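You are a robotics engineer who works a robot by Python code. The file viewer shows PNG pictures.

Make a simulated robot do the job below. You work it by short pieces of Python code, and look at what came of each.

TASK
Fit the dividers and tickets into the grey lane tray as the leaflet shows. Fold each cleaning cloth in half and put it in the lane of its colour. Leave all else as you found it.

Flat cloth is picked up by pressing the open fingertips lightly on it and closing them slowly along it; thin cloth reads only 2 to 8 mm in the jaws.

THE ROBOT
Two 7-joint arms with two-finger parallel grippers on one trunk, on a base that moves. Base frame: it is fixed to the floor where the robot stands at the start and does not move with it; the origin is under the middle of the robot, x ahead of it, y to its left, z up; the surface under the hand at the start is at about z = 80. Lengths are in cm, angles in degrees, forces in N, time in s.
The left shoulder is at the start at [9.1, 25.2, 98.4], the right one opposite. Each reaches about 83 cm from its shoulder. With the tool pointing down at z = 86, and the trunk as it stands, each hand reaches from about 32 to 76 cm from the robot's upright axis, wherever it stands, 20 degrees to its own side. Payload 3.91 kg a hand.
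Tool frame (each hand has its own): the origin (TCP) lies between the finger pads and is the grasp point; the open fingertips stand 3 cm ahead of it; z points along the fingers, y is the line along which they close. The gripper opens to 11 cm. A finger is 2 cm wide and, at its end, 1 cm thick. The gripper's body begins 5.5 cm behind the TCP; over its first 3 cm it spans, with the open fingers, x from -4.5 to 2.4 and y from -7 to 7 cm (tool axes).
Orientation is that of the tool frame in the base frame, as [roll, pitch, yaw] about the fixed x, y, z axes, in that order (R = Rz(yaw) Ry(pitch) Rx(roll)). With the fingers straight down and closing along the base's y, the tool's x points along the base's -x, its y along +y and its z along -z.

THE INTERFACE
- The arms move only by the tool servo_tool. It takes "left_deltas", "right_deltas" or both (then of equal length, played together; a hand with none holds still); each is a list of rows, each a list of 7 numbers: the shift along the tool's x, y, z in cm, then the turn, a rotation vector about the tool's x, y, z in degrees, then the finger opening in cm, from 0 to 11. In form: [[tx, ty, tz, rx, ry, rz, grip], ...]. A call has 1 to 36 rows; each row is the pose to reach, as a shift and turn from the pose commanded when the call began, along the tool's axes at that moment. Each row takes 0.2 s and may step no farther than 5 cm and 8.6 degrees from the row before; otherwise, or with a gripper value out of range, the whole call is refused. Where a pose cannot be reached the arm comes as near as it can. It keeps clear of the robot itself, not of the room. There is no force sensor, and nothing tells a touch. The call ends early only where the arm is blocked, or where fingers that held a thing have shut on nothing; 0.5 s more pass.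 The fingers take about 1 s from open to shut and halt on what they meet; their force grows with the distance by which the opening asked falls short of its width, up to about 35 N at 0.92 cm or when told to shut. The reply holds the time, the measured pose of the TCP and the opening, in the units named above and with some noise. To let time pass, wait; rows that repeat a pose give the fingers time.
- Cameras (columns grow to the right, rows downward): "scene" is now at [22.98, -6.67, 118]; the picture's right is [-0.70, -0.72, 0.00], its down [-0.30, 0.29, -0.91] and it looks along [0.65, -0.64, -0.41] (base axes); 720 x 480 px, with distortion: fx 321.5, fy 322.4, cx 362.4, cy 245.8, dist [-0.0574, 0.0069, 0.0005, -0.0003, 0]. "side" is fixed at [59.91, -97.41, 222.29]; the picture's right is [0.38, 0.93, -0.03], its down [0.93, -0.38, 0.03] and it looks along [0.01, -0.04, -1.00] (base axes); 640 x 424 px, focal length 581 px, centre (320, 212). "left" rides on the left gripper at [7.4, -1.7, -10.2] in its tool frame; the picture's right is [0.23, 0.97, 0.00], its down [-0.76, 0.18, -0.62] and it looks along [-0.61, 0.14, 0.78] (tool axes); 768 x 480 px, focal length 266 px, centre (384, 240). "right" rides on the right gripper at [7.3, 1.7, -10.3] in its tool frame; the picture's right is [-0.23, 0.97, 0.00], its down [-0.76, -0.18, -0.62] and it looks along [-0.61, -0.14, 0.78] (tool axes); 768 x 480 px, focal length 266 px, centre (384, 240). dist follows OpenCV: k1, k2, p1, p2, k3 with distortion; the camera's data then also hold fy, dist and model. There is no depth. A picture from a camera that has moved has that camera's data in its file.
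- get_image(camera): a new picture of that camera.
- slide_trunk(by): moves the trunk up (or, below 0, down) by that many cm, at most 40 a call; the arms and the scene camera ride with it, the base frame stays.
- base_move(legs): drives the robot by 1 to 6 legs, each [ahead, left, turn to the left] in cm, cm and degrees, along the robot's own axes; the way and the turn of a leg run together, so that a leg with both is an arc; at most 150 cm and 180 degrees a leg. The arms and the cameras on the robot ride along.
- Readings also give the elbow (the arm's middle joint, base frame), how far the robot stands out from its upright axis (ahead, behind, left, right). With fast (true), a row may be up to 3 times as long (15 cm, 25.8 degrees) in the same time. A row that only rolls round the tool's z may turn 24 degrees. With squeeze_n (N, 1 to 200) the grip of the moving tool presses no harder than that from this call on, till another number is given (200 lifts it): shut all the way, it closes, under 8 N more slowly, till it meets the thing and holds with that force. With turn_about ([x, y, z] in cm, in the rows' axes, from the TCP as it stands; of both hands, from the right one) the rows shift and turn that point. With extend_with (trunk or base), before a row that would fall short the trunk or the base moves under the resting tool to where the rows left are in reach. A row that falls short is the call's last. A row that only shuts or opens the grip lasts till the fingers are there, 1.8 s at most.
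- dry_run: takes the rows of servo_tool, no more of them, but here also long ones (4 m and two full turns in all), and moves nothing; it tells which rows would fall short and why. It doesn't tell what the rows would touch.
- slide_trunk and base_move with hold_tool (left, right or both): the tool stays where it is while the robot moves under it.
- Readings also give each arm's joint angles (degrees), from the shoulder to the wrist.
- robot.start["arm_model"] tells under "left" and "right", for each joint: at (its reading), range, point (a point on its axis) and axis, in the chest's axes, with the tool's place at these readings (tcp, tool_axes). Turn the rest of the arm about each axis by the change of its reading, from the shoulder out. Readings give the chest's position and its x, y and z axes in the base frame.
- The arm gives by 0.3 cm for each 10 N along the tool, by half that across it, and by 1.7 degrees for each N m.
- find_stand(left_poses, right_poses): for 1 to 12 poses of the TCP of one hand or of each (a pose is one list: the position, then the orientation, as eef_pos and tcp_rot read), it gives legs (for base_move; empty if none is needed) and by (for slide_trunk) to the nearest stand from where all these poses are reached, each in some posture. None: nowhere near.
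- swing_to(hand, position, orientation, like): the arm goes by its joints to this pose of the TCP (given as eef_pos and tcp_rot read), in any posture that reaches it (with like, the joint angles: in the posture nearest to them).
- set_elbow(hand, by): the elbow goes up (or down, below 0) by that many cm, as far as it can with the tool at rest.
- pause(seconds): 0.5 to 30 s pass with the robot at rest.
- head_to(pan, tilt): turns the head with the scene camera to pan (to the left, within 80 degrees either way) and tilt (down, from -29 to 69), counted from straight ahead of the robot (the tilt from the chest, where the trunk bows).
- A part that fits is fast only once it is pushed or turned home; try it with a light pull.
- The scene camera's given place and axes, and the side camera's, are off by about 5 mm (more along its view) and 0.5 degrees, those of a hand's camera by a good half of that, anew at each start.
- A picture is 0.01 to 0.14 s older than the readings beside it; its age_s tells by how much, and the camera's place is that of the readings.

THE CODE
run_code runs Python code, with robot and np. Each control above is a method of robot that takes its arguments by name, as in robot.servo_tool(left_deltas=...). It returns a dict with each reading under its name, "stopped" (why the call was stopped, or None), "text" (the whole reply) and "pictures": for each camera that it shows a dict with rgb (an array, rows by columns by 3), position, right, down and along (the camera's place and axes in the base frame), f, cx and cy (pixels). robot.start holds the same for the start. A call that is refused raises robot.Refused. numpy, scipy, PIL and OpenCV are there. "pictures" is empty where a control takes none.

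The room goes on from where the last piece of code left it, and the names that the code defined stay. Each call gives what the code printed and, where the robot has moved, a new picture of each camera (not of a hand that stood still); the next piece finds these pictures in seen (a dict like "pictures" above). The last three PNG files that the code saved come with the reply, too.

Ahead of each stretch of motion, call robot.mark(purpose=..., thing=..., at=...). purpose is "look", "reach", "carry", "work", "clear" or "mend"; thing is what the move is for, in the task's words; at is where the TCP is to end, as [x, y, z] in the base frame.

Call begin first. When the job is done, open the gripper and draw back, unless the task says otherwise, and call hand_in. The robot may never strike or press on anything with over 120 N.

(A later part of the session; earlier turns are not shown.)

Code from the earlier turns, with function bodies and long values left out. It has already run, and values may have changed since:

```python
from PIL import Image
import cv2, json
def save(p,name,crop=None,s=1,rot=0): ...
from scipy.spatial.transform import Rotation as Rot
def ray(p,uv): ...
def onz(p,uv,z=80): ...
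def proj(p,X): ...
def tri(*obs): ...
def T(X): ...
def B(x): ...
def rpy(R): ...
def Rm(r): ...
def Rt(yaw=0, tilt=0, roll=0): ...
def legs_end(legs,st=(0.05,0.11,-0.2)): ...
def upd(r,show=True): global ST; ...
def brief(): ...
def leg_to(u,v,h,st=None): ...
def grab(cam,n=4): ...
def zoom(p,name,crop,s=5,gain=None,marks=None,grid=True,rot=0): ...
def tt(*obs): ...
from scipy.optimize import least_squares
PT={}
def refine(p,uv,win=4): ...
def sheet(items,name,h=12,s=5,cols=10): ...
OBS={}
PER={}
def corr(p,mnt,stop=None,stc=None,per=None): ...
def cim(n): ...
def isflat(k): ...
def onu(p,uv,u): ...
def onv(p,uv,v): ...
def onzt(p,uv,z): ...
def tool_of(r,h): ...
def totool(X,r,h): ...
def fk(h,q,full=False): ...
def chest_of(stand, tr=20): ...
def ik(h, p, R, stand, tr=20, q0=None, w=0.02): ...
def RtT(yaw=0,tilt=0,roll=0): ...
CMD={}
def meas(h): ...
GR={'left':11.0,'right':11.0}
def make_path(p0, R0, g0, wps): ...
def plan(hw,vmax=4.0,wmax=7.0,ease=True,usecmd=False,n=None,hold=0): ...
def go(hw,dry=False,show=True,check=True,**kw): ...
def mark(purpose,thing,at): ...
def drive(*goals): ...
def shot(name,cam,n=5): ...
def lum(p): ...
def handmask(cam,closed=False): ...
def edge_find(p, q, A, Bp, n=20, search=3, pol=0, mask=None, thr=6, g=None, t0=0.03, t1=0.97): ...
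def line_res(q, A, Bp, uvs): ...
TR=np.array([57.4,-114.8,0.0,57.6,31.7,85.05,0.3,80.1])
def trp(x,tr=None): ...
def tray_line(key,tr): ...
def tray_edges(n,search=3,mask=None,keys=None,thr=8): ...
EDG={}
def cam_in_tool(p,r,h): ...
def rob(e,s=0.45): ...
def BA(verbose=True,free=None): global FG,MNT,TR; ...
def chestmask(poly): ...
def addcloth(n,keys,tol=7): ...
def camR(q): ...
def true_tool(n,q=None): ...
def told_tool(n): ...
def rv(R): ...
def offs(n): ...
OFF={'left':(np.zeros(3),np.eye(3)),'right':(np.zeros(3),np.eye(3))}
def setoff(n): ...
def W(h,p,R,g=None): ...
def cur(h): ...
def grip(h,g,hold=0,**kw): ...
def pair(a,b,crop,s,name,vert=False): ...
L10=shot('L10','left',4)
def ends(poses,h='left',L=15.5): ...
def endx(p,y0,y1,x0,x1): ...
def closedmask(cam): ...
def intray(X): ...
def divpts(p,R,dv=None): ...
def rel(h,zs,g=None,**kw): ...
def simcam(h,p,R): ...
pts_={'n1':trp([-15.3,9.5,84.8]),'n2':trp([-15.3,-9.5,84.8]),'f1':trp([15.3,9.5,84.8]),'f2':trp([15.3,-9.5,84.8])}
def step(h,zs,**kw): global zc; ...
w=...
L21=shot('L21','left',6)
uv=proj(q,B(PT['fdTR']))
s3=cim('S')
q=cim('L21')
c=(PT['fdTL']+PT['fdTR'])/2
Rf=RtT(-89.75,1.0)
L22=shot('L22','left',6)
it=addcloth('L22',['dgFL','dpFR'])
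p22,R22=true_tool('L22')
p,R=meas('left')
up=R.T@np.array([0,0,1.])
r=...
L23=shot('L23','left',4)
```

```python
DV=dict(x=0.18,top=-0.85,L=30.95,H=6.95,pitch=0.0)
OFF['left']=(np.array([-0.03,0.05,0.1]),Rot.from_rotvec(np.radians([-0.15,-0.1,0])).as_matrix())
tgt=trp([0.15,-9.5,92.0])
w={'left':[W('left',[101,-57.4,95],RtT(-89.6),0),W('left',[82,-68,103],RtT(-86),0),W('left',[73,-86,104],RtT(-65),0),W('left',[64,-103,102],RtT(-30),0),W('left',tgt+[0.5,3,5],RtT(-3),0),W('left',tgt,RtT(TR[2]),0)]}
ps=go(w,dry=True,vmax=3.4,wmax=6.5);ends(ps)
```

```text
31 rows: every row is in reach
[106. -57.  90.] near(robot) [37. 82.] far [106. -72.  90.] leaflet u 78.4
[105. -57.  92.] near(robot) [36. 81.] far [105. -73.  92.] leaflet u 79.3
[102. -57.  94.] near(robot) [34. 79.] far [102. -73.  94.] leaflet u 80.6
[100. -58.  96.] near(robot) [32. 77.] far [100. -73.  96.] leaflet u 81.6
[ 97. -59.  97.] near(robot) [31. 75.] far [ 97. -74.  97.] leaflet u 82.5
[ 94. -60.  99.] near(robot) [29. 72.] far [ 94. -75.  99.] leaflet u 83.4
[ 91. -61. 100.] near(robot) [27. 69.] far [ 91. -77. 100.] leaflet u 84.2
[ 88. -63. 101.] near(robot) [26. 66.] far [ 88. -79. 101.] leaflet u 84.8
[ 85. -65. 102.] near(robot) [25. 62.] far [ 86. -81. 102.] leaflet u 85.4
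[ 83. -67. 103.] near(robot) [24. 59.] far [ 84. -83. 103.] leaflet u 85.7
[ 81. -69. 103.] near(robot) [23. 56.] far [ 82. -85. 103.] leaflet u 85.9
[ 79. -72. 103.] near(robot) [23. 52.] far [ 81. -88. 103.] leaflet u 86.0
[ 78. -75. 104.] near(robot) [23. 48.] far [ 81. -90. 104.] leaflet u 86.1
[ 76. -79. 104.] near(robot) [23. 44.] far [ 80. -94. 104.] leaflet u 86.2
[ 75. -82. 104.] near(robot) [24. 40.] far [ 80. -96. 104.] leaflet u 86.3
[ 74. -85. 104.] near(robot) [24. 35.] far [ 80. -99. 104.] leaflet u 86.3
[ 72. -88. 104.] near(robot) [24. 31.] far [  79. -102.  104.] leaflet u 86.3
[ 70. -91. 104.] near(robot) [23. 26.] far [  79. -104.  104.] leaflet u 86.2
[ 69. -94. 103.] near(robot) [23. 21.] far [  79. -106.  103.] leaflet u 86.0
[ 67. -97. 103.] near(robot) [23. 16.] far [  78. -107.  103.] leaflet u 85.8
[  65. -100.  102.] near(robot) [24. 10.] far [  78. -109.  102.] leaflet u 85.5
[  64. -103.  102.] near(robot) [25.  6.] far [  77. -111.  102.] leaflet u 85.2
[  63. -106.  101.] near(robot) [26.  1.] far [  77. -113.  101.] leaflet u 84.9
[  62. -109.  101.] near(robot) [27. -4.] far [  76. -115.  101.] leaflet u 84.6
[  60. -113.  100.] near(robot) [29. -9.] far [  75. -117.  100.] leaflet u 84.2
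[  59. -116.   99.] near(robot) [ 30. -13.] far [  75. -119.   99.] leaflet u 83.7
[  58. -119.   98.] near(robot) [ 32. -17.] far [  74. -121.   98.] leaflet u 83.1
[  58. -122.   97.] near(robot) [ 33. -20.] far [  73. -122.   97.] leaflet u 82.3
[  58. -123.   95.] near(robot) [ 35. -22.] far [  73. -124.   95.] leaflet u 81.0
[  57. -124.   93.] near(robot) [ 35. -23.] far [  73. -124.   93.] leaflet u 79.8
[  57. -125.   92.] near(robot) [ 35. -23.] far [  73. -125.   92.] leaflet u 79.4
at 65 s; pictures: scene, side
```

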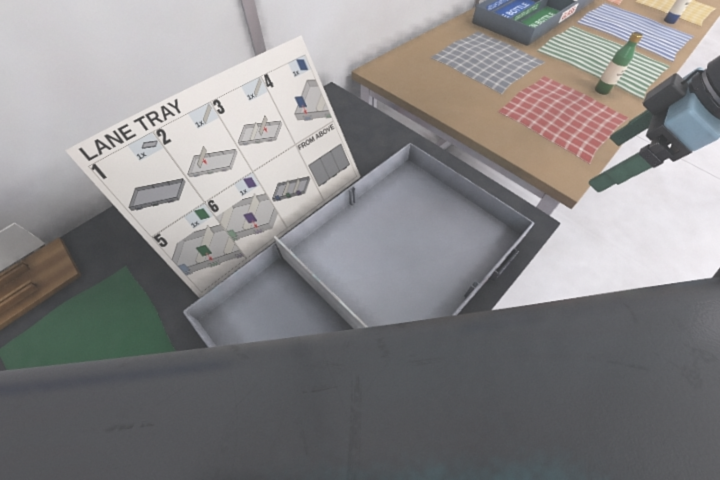

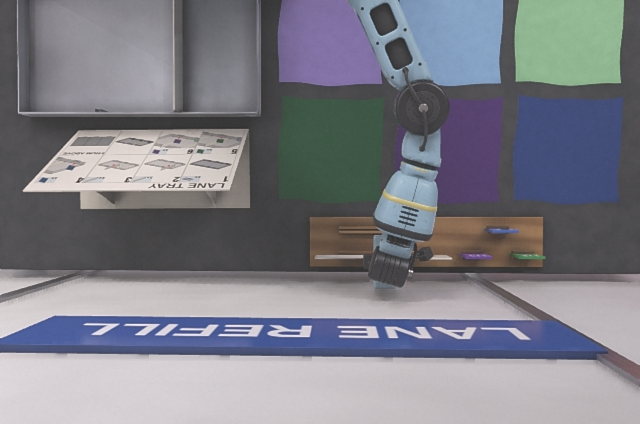

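```python
go(w,vmax=3.4,wmax=6.5)
R24=shot('R24','right',6);C24=shot('C24','scene',6);S24=shot('S24','side',8);L24=shot('L24','left',5)
PER['R24']=PER['R17'].copy();PER['C24']=PER['C4'].copy();PER['S24']=np.zeros(6)
D=divpts(*cur('left'))
ribs=[trp([sx*x,-9.5+dy,TR[5]]) for sx in(1,-1) for x in(15.63,14.85) for dy in(-.55,.55)]
def multi(items,name):
    ims=[]
    for n,X,h,s in items:
        q=cim(n);uv=proj(q,B(X)).round().astype(int)
        zoom(q,'t1.png',(uv[0]-h,uv[1]-h,uv[0]+h,uv[1]+h),s,'auto',marks=[proj(q,B(v)) for v in MK]);ims.append(Image.open('t1.png').copy())
    import os;os.remove('t1.png')
    im=Image.new('RGB',(sum(i.width for i in ims),max(i.height for i in ims)));x=0
    for i in ims: im.paste(i,(x,0));x+=i.width
    im.save(name)
MK=list(D.values())+ribs
multi([('R24',pts_['n2']+[0,0,.5],25,14),('C24',pts_['n2']+[0,0,.5],25,14)],'a.png')
multi([('S24',pts_['f2']+[0,0,.5],20,16),('C24',pts_['f2']+[0,0,.5],20,16)],'b.png')
print({k:intray(v) for k,v in D.items() if k[1]=='B'})
```

```text
t 71.6 stopped None base uvh [ 27.45 -84.9  -36.6 ] chest [ 30.29 -86.68 119.23] out [53.0, 28.0, 32.0, 64.0] trunk [-44.4, 7.1]
  left [  57.34 -124.57   91.84] z [-0.  0. -1.] y [-0.  1.  0.] w 0.34 q [101.0, -13.6, -89.3, 59.9, 79.6, -87.6, 110.5] elb [ 65.39 -94.84 112.7 ]
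  right [  37.96 -144.02  106.  ] z [ 0.34  0.05 -0.94] y [-0.14  0.99  0.  ] w 11.0 q [5.9, 105.9, 14.5, 113.3, 110.5, -63.6, -20.4] elb [   2.01 -136.74  127.22]
   left 31 rows; err [-0.05  0.04 -0.06] [-0.05  0.1  -0.03]
{'NBl': array([-15.57,  -9.26,  85.87]), 'NBr': array([-15.57,  -9.66,  85.87]), 'FBl': array([15.38, -9.28, 85.81]), 'FBr': array([15.38, -9.68, 85.81])}
at 72 s; pictures: scene, left, side, a.png, b.png
```

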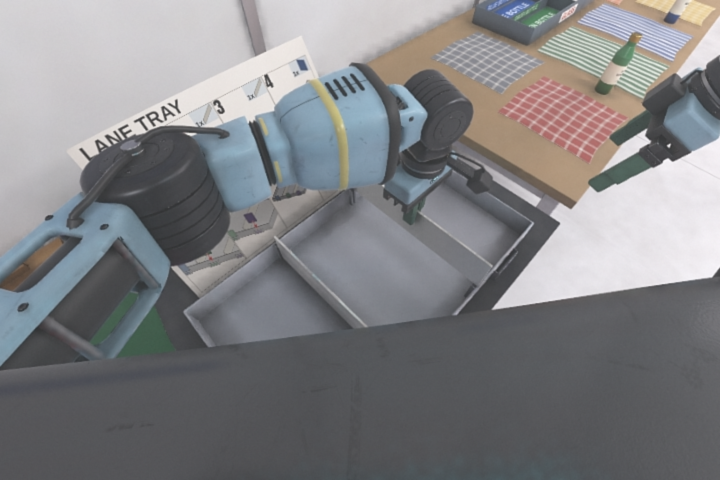

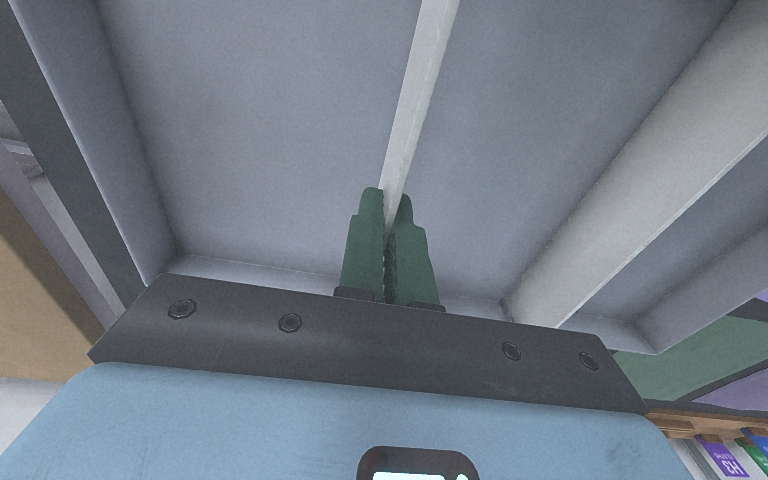

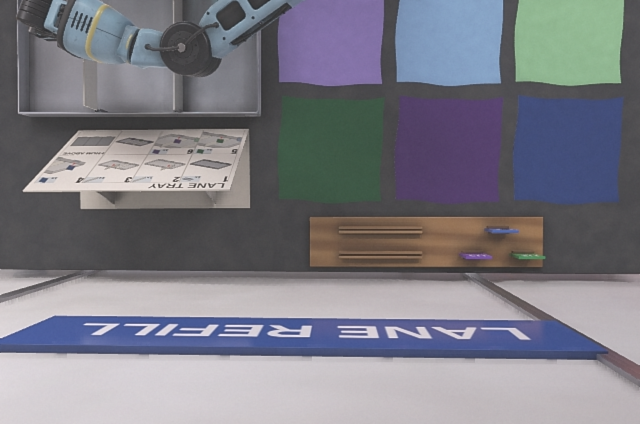

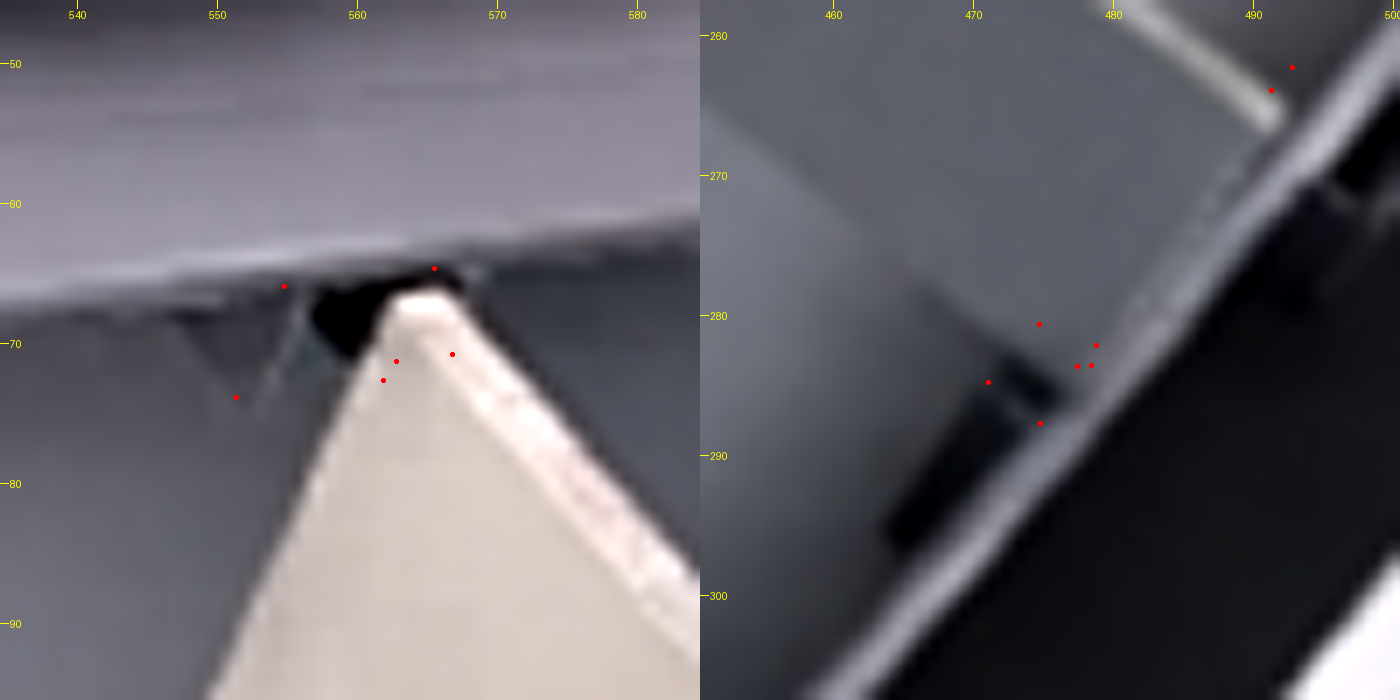

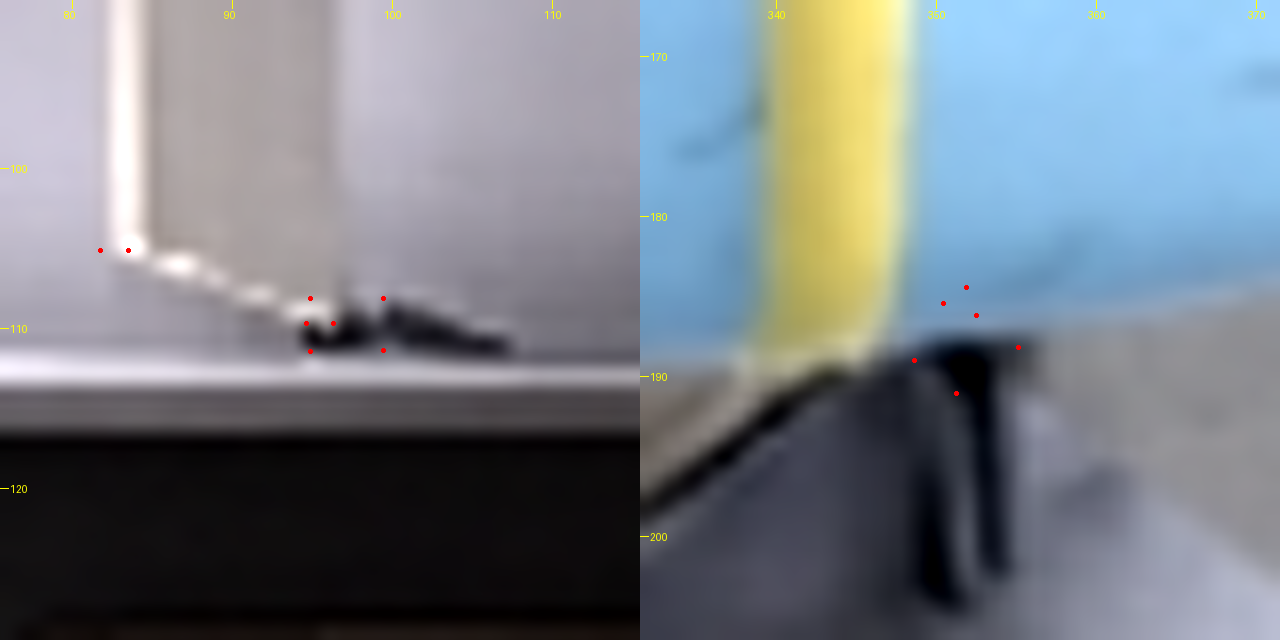

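```python
pair(L23,L24,(340,0,500,260),4,'a.png')
zoom(R24,'b.png',(470,50,660,270),5,'auto',marks=[proj(cim('R24'),B(v)) for v in MK])
zoom(C24,'c.png',(340,170,510,300),7,'auto',marks=[proj(cim('C24'),B(v)) for v in MK])
```

```text
at 72 s; pictures: a.png, b.png, c.png
```

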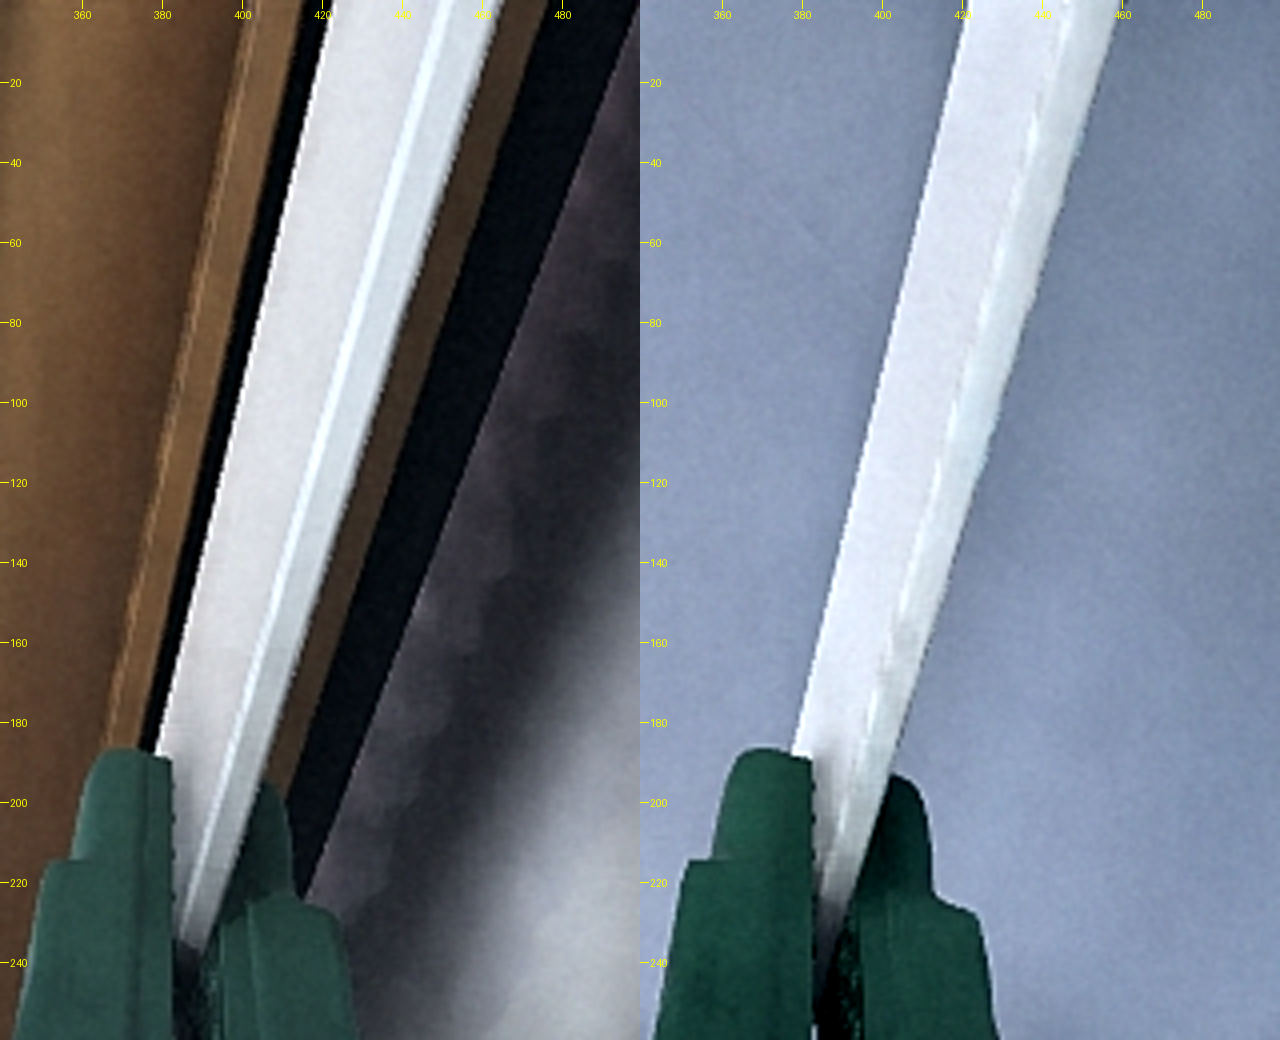

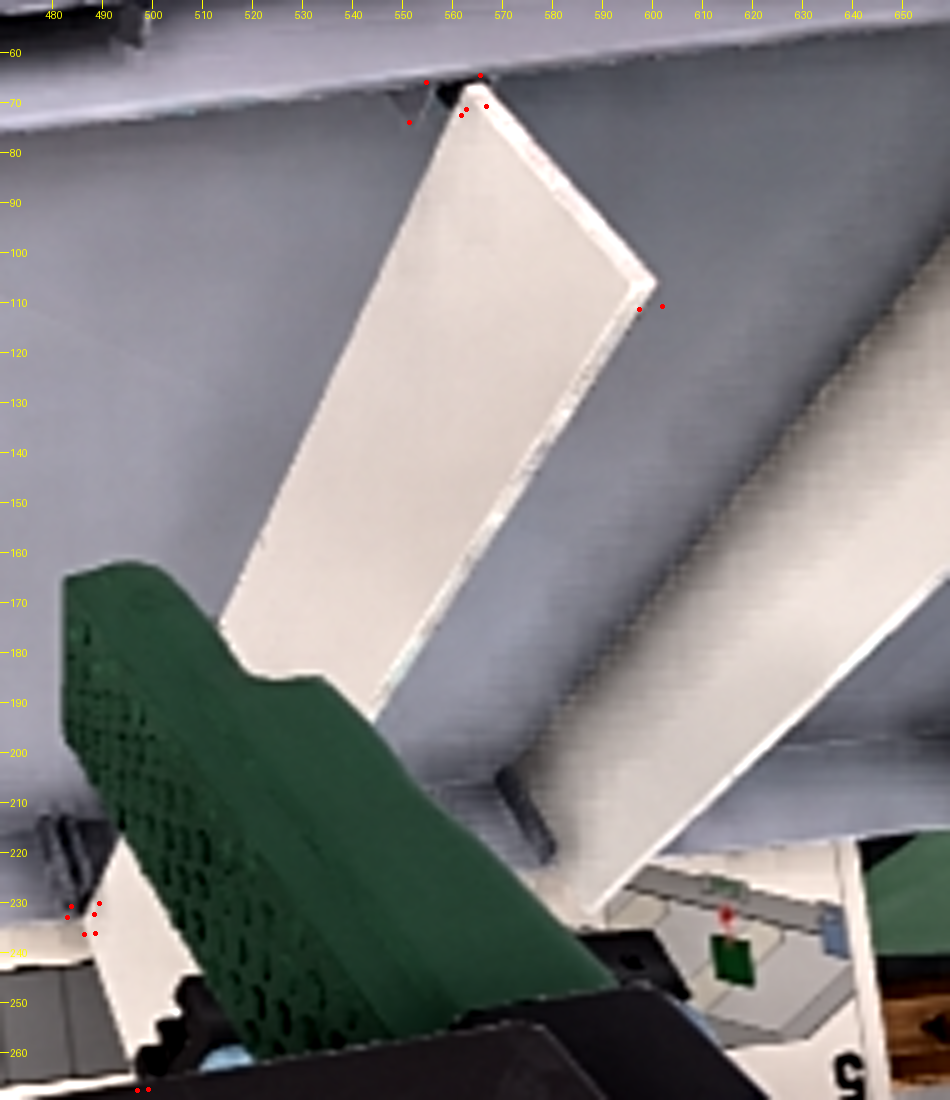

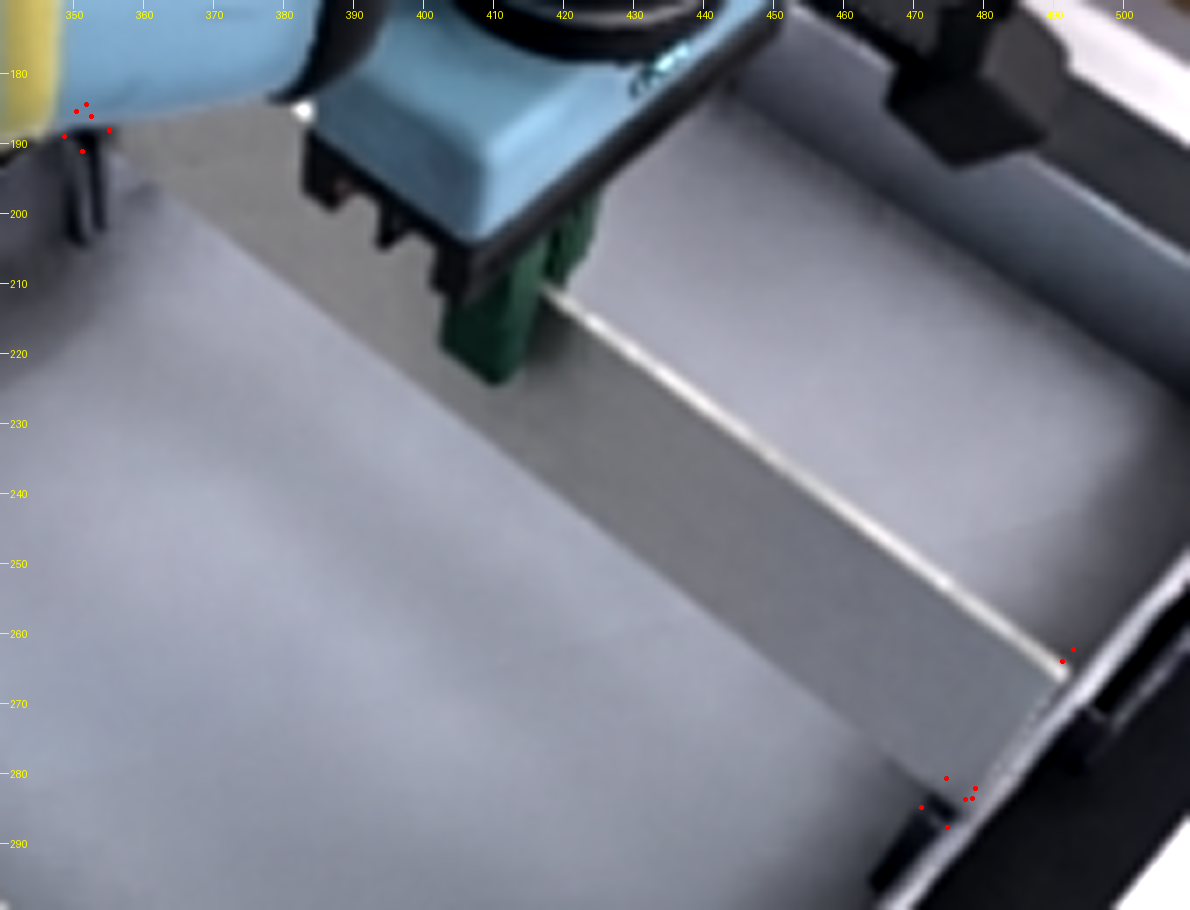

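```python
m=handmask('right');cv2.fillPoly(m,[np.array([(560,60),(606,105),(540,260),(480,240)])],1);cv2.fillPoly(m,[np.array([(690,48),(768,40),(768,480),(560,260)])],1)
EDG['R24']=tray_edges('R24',search=3,mask=m)
m2=chestmask([(0,360),(720,270),(720,480),(0,480)]);cv2.fillPoly(m2,[np.array([(0,0),(500,0),(500,200),(440,230),(330,215),(220,300),(0,380)])],1)
EDG['C24']=tray_edges('C24',search=3,mask=m2)
BA(False);print(PER['R24'],PER['C24'],TR)
def fitdiv(pobs,lobs,p0,R0_,dv):
    def pose(x): return p0+x[:3],Rot.from_rotvec(np.radians(x[3:6])).as_matrix()@R0_
    def f(x):
        D=divpts(*pose(x),dict(dv,L=dv['L']+x[6]));res=[]
        for n,k,uv in pobs: res.append((proj(cim(n),B(D[k]))-uv)/0.5)
        for n,a,b,uvs in lobs: res.append(line_res(cim(n),D[a],D[b],np.array(uvs,float))/0.5)
        res.append(x/np.array([.5,.3,1,.4,2,.4,.08]));return np.concatenate(res)
    s=least_squares(f,np.zeros(7));print('x',s.x,'res',(s.fun*0.5).round(1))
    return divpts(*pose(s.x),dict(dv,L=dv['L']+s.x[6]))
pobs=[('R24','NBr',(562.6,66.6)),('R24','NBl',(566.5,66.0)),('R24','NTr',(595.6,106.3)),('R24','NTl',(600.5,105.8)),('R24','FBr',(486.2,233.8)),('C24','NTl',(490.8,267)),('C24','NTr',(492.3,265.3)),('S24','FTl',(84.6,105.4)),('S24','FTr',(82.4,105.2)),('S24','FBl',(96.5,109.8))]
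lobs=[('C24','NBl','FBl',[(375,205.5),(420,241),(460,272.5)])]
D2=fitdiv(pobs,lobs,*cur('left'),DV)
print({k:intray(v) for k,v in D2.items()})
q=cim('R24');print('ribs R',[intray(onzt(q,uv,TR[5])) for uv in[(556.3,65.8),(552.7,74.5),(568.5,64.5)]],'inner half',TR[4]/2-TR[6])
```

```text
[ 0.18  0.21  0.01 -0.17 -0.1  -0.1 ] [ 0.02 -0.02 -0.02  0.03  0.02 -0.01] [  57.19 -115.      0.12   57.71   31.98   84.83    0.36   80.01]
x [-0.13  0.06 -0.49  0.32 -0.03 -0.26  0.04] res [-0.4  0.2 -0.3  0.4  0.5 -0.3  0.2 -0.3 -0.5 -0.   0.  -0.5 -0.  -0.5 -0.4 -0.3  0.1 -0.1  0.6 -0.1  0.4  0.2  0.1 -0.1  0.1 -0.2  0.4 -0.  -0.3
  0.3]
{'NTl': array([-15.7 ,  -9.18,  92.32]), 'NTr': array([-15.7 ,  -9.58,  92.32]), 'NBl': array([-15.71,  -9.15,  85.37]), 'NBr': array([-15.71,  -9.55,  85.37]), 'FTl': array([15.29, -9.33, 92.28]), 'FTr': array([15.29, -9.73, 92.28]), 'FBl': array([15.29, -9.3 , 85.33]), 'FBr': array([15.28, -9.7 , 85.33])}
ribs R [array([-15.6 ,  -9.87,  84.83]), array([-14.74,  -9.85,  84.83]), array([-15.58,  -8.61,  84.83])] inner half 15.627837366128526
at 72 s; pictures: none, as the robot has not moved
```

```python
mark('work','divider',[57.5,-124.55,86.9])
p,R=meas('left')
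go({'left':[(p+[0.21,0,-0.15],R,0),(p+[0.21,0,-1.5],R,0)]},n=4)
R25=shot('R25','right',4);L25=grab('left',4);C25=grab('scene',4)
pair(L24,L25,(340,0,500,260),4,'a.png')
pair(R24,R25,(470,50,620,270),4.5,'b.png')
```

```text
t 72.7 stopped None base uvh [ 27.45 -84.9  -36.6 ] chest [ 30.29 -86.68 119.23] out [53.0, 28.0, 32.0, 64.0] trunk [-44.4, 7.1]
  left [  57.54 -124.62   90.4 ] z [-0.  0. -1.] y [-0.  1.  0.] w 0.34 q [99.6, -13.8, -90.0, 58.6, 78.7, -86.5, 109.7] elb [ 65.13 -94.76 111.9 ]
  right [  37.96 -144.02  105.98] z [ 0.34  0.05 -0.94] y [-0.14  0.99  0.  ] w 11.0 q [5.9, 105.9, 14.5, 113.3, 110.5, -63.6, -20.4] elb [   2.01 -136.74  127.22]
   left 4 rows; err [-0.02 -0.05  0.06] [-0. -0. -0.]
at 73 s; pictures: scene, left, side, a.png, b.png
```

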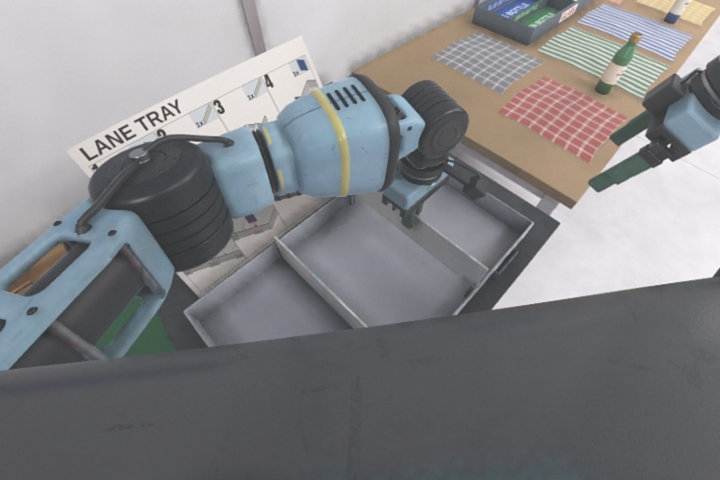

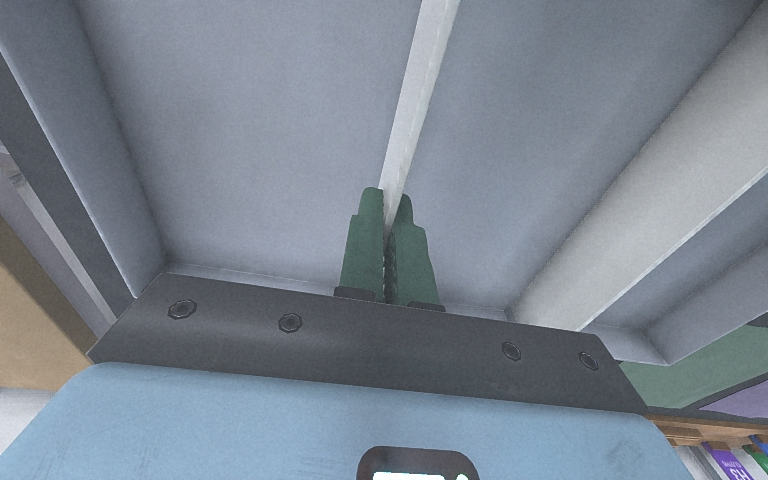

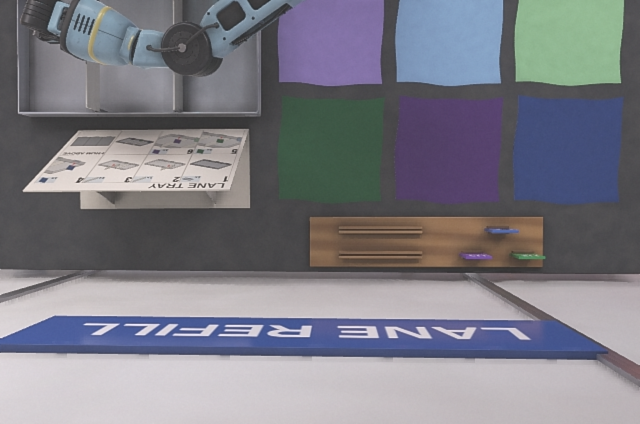

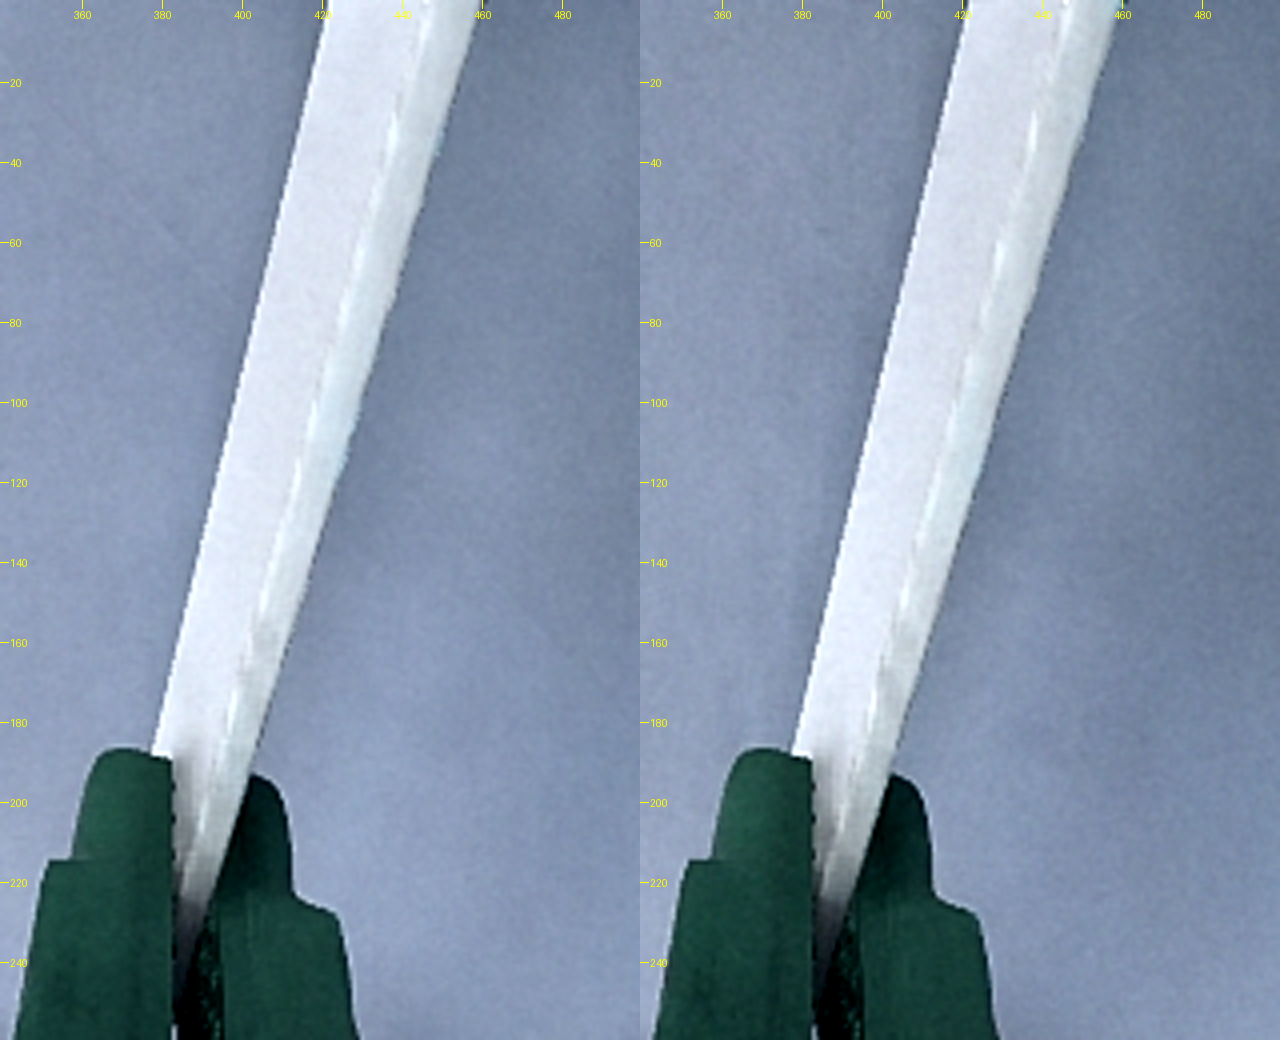

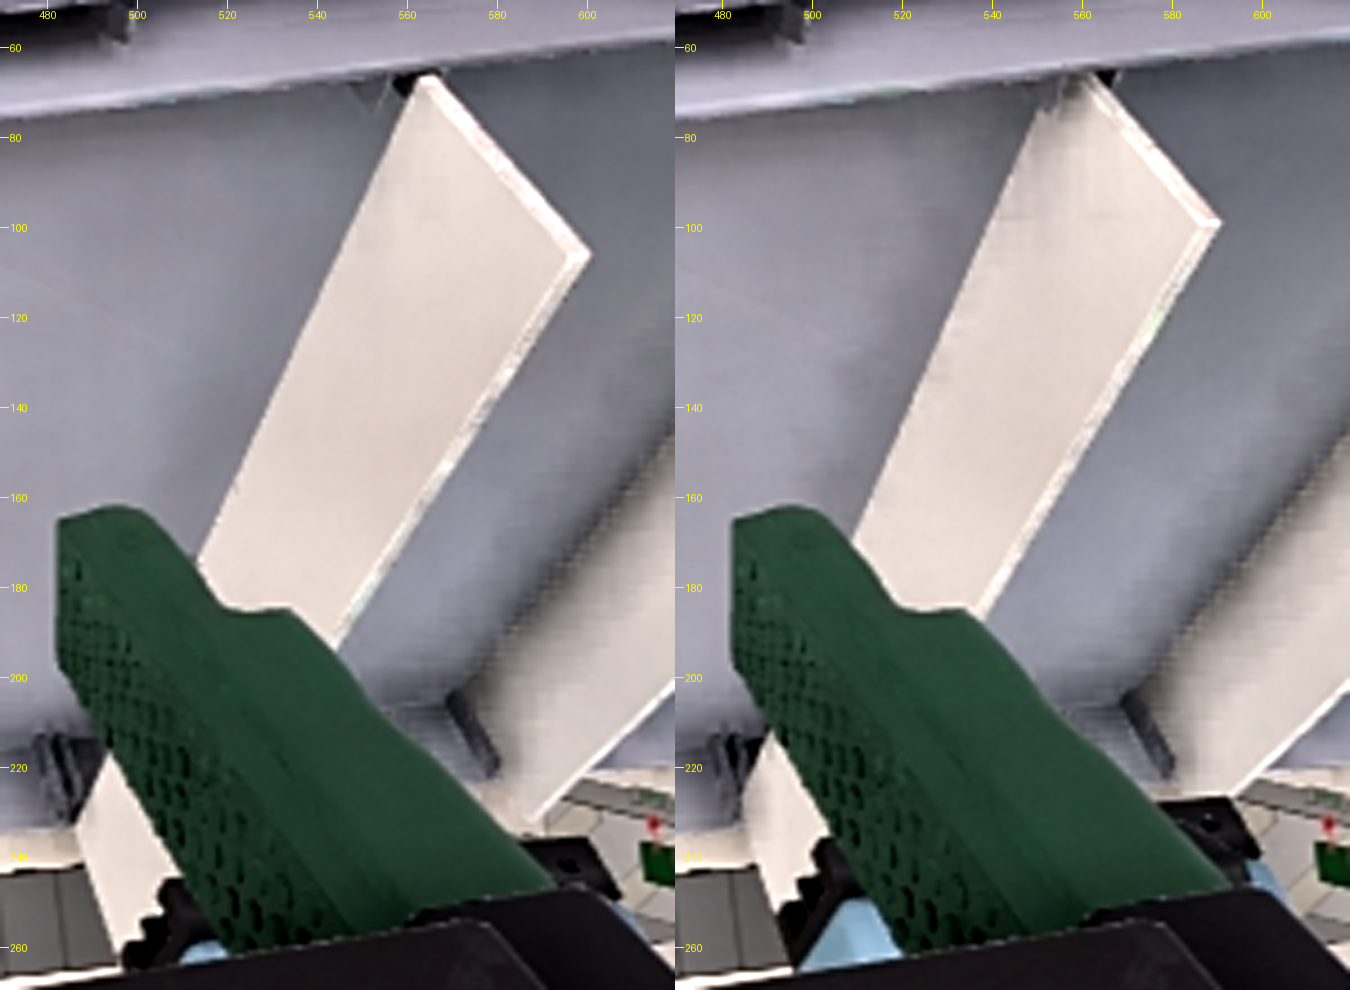

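```python
zc=CMD['left'][0][2]
step('left',[0.4,1.1,1.9,2.6,3.2,3.6,4.0,4.3])
g0=meas('left')[0][2]-zc
R26=grab('right',4)
step('left',[-g0*0.5,-g0+0.1])
step('left',[0,0,-0.15,-0.35,-0.55],squeeze_n=2)
R27=grab('right',4)
pair(R26,R27,(470,50,620,270),4.5,'b.png')
```

```text
cmd 86.04 meas 86.91 give 0.87 [  57.64 -124.58] [-0.   0.3  0.1] w 0.34 chest [ 30.21 -86.52 119.26] None
cmd 86.81 meas 86.91 give 0.10 [  57.64 -124.6 ] [-0.   0.3  0.1] w 0.34 chest [ 30.27 -86.65 119.21] None
cmd 87.36 meas 87.38 give 0.02 [  57.62 -124.61] [0.3 0.1 0.1] w 0.4 chest [ 30.27 -86.67 119.23] None
at 76 s; pictures: scene, left, side, b.png
```

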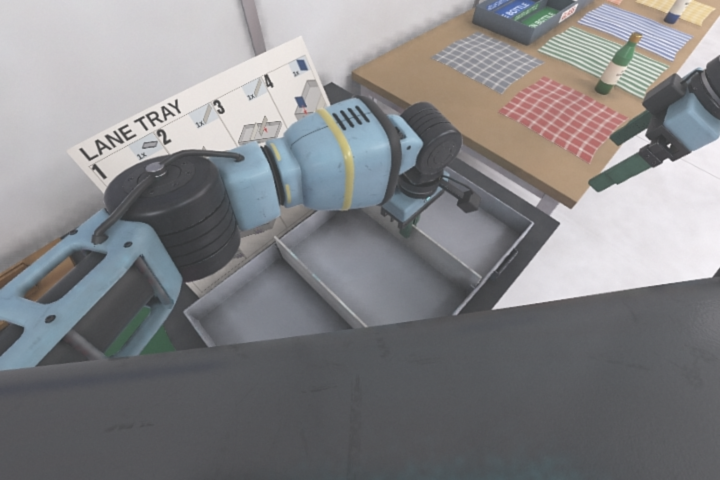

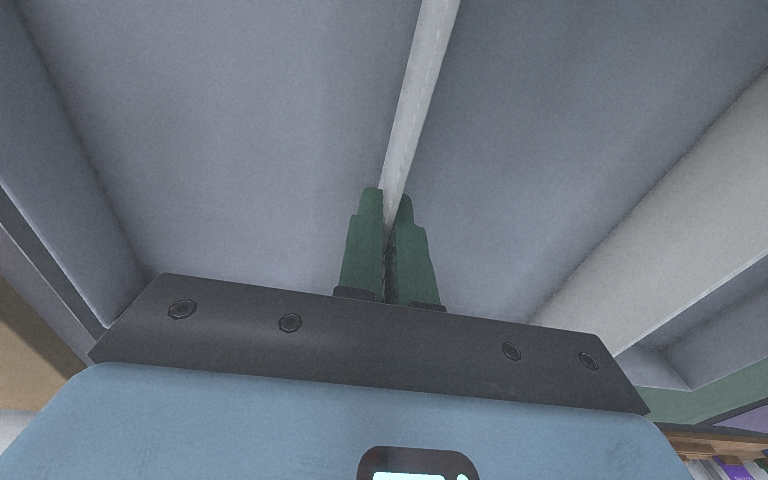

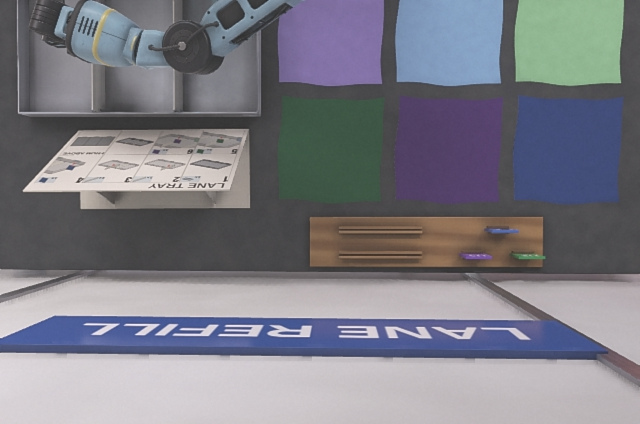

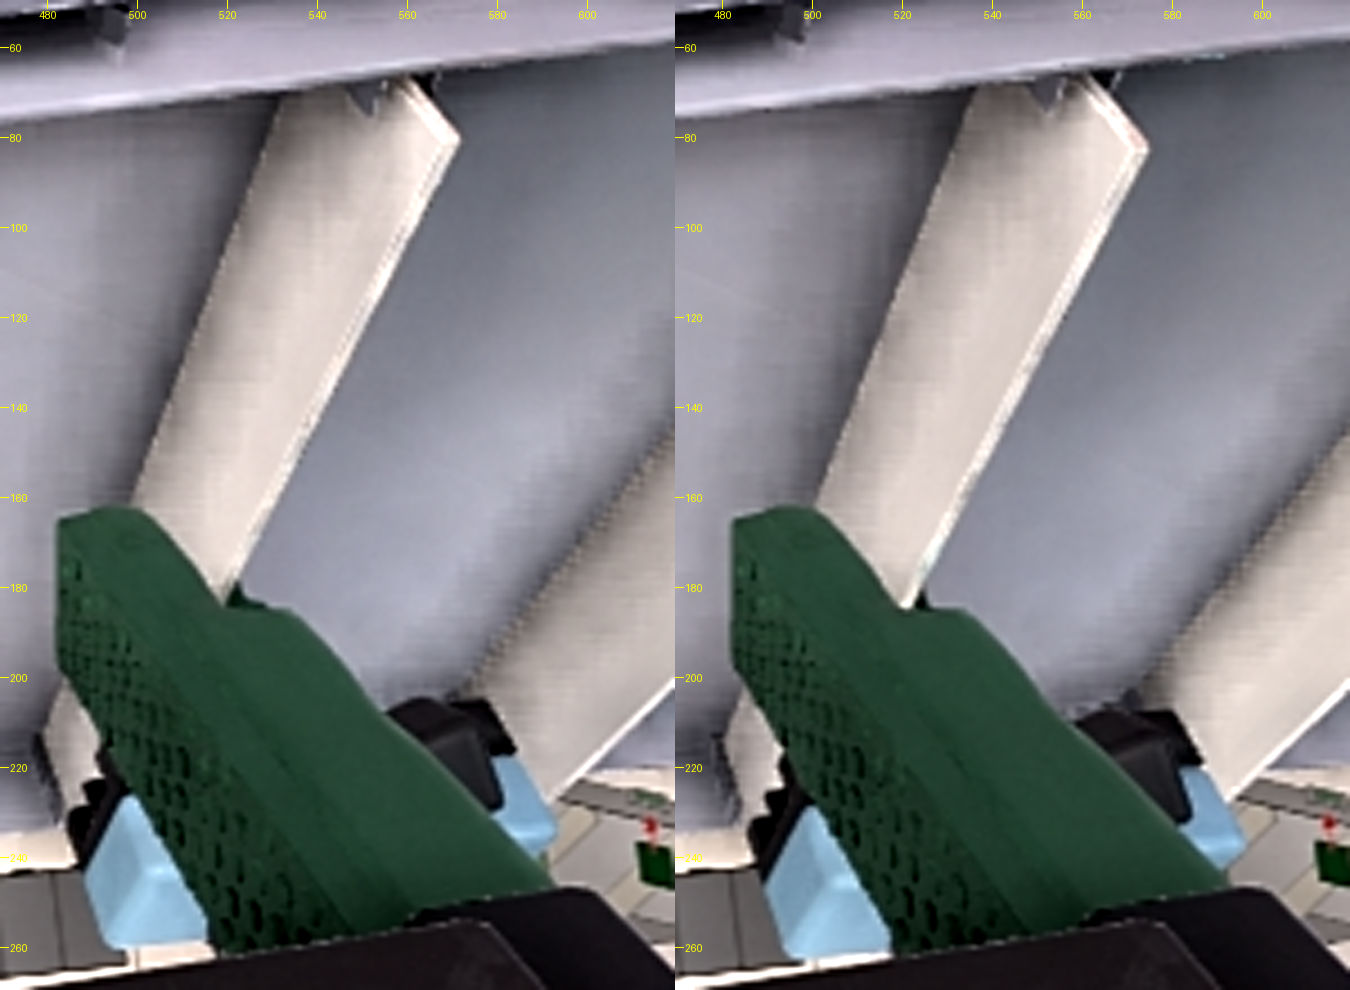

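```python
step('left',[0.3,0.7,1.0],squeeze_n=200)
mark('clear','divider',[57.5,-122,98])
r=robot.servo_tool(left_deltas=[[0,0,-0.45,0,0,0,0],[0,0,-0.45,0,0,0,2.2],[0,0,-1.2,0,0,0,2.8],[0,0,-3.5,0,0,0,3],[0,0.3,-6.5,0,0,0,4],[0,1.2,-9.5,0,0,0,5.5],[0,2,-11,0,0,0,6.5]]);GR['left']=6.5;upd(r)
R28=shot('R28','right',8);PER['R28']=PER['R24'].copy();C28=shot('C28','scene',6);PER['C28']=PER['C24'].copy()
zoom(R28,'a.png',(420,25,510,80),14,'auto')
zoom(R28,'b.png',(595,5,700,60),13,'auto')
zoom(C28,'c.png',(480,235,540,295),14,'auto')
print('aisle legs',onzt(cim('R4'),(45,250),0),onzt(cim('R4'),(35,347),0),onzt(cim('R4'),(25,375),0))
```

```text
cmd 86.36 meas 86.89 give 0.53 [  57.51 -124.6 ] [0.2 0.1 0.1] w 0.34 chest [ 30.23 -86.56 119.27] None
t 79.2 stopped None base uvh [ 27.45 -84.9  -36.6 ] chest [ 30.25 -86.64 119.33] out [52.0, 28.0, 32.0, 64.0] trunk [-44.4, 7.1]
  left [  57.59 -122.55   97.39] z [-0. -0. -1.] y [-0.  1. -0.] w 6.51 q [105.8, -9.0, -86.5, 69.2, 83.3, -92.2, 114.8] elb [ 67.73 -93.46 115.62]
  right [  37.97 -143.99  105.97] z [ 0.34  0.05 -0.94] y [-0.14  0.99  0.  ] w 11.0 q [5.5, 106.0, 14.5, 113.3, 110.5, -63.3, -20.4] elb [   2.   -136.73  127.3 ]
aisle legs [ -82.72 -381.82    0.  ] [ -86.2  -551.61    0.  ] [ -94.04 -637.4     0.  ]
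at 79 s; pictures: scene, left, side, a.png, b.png, c.png
```

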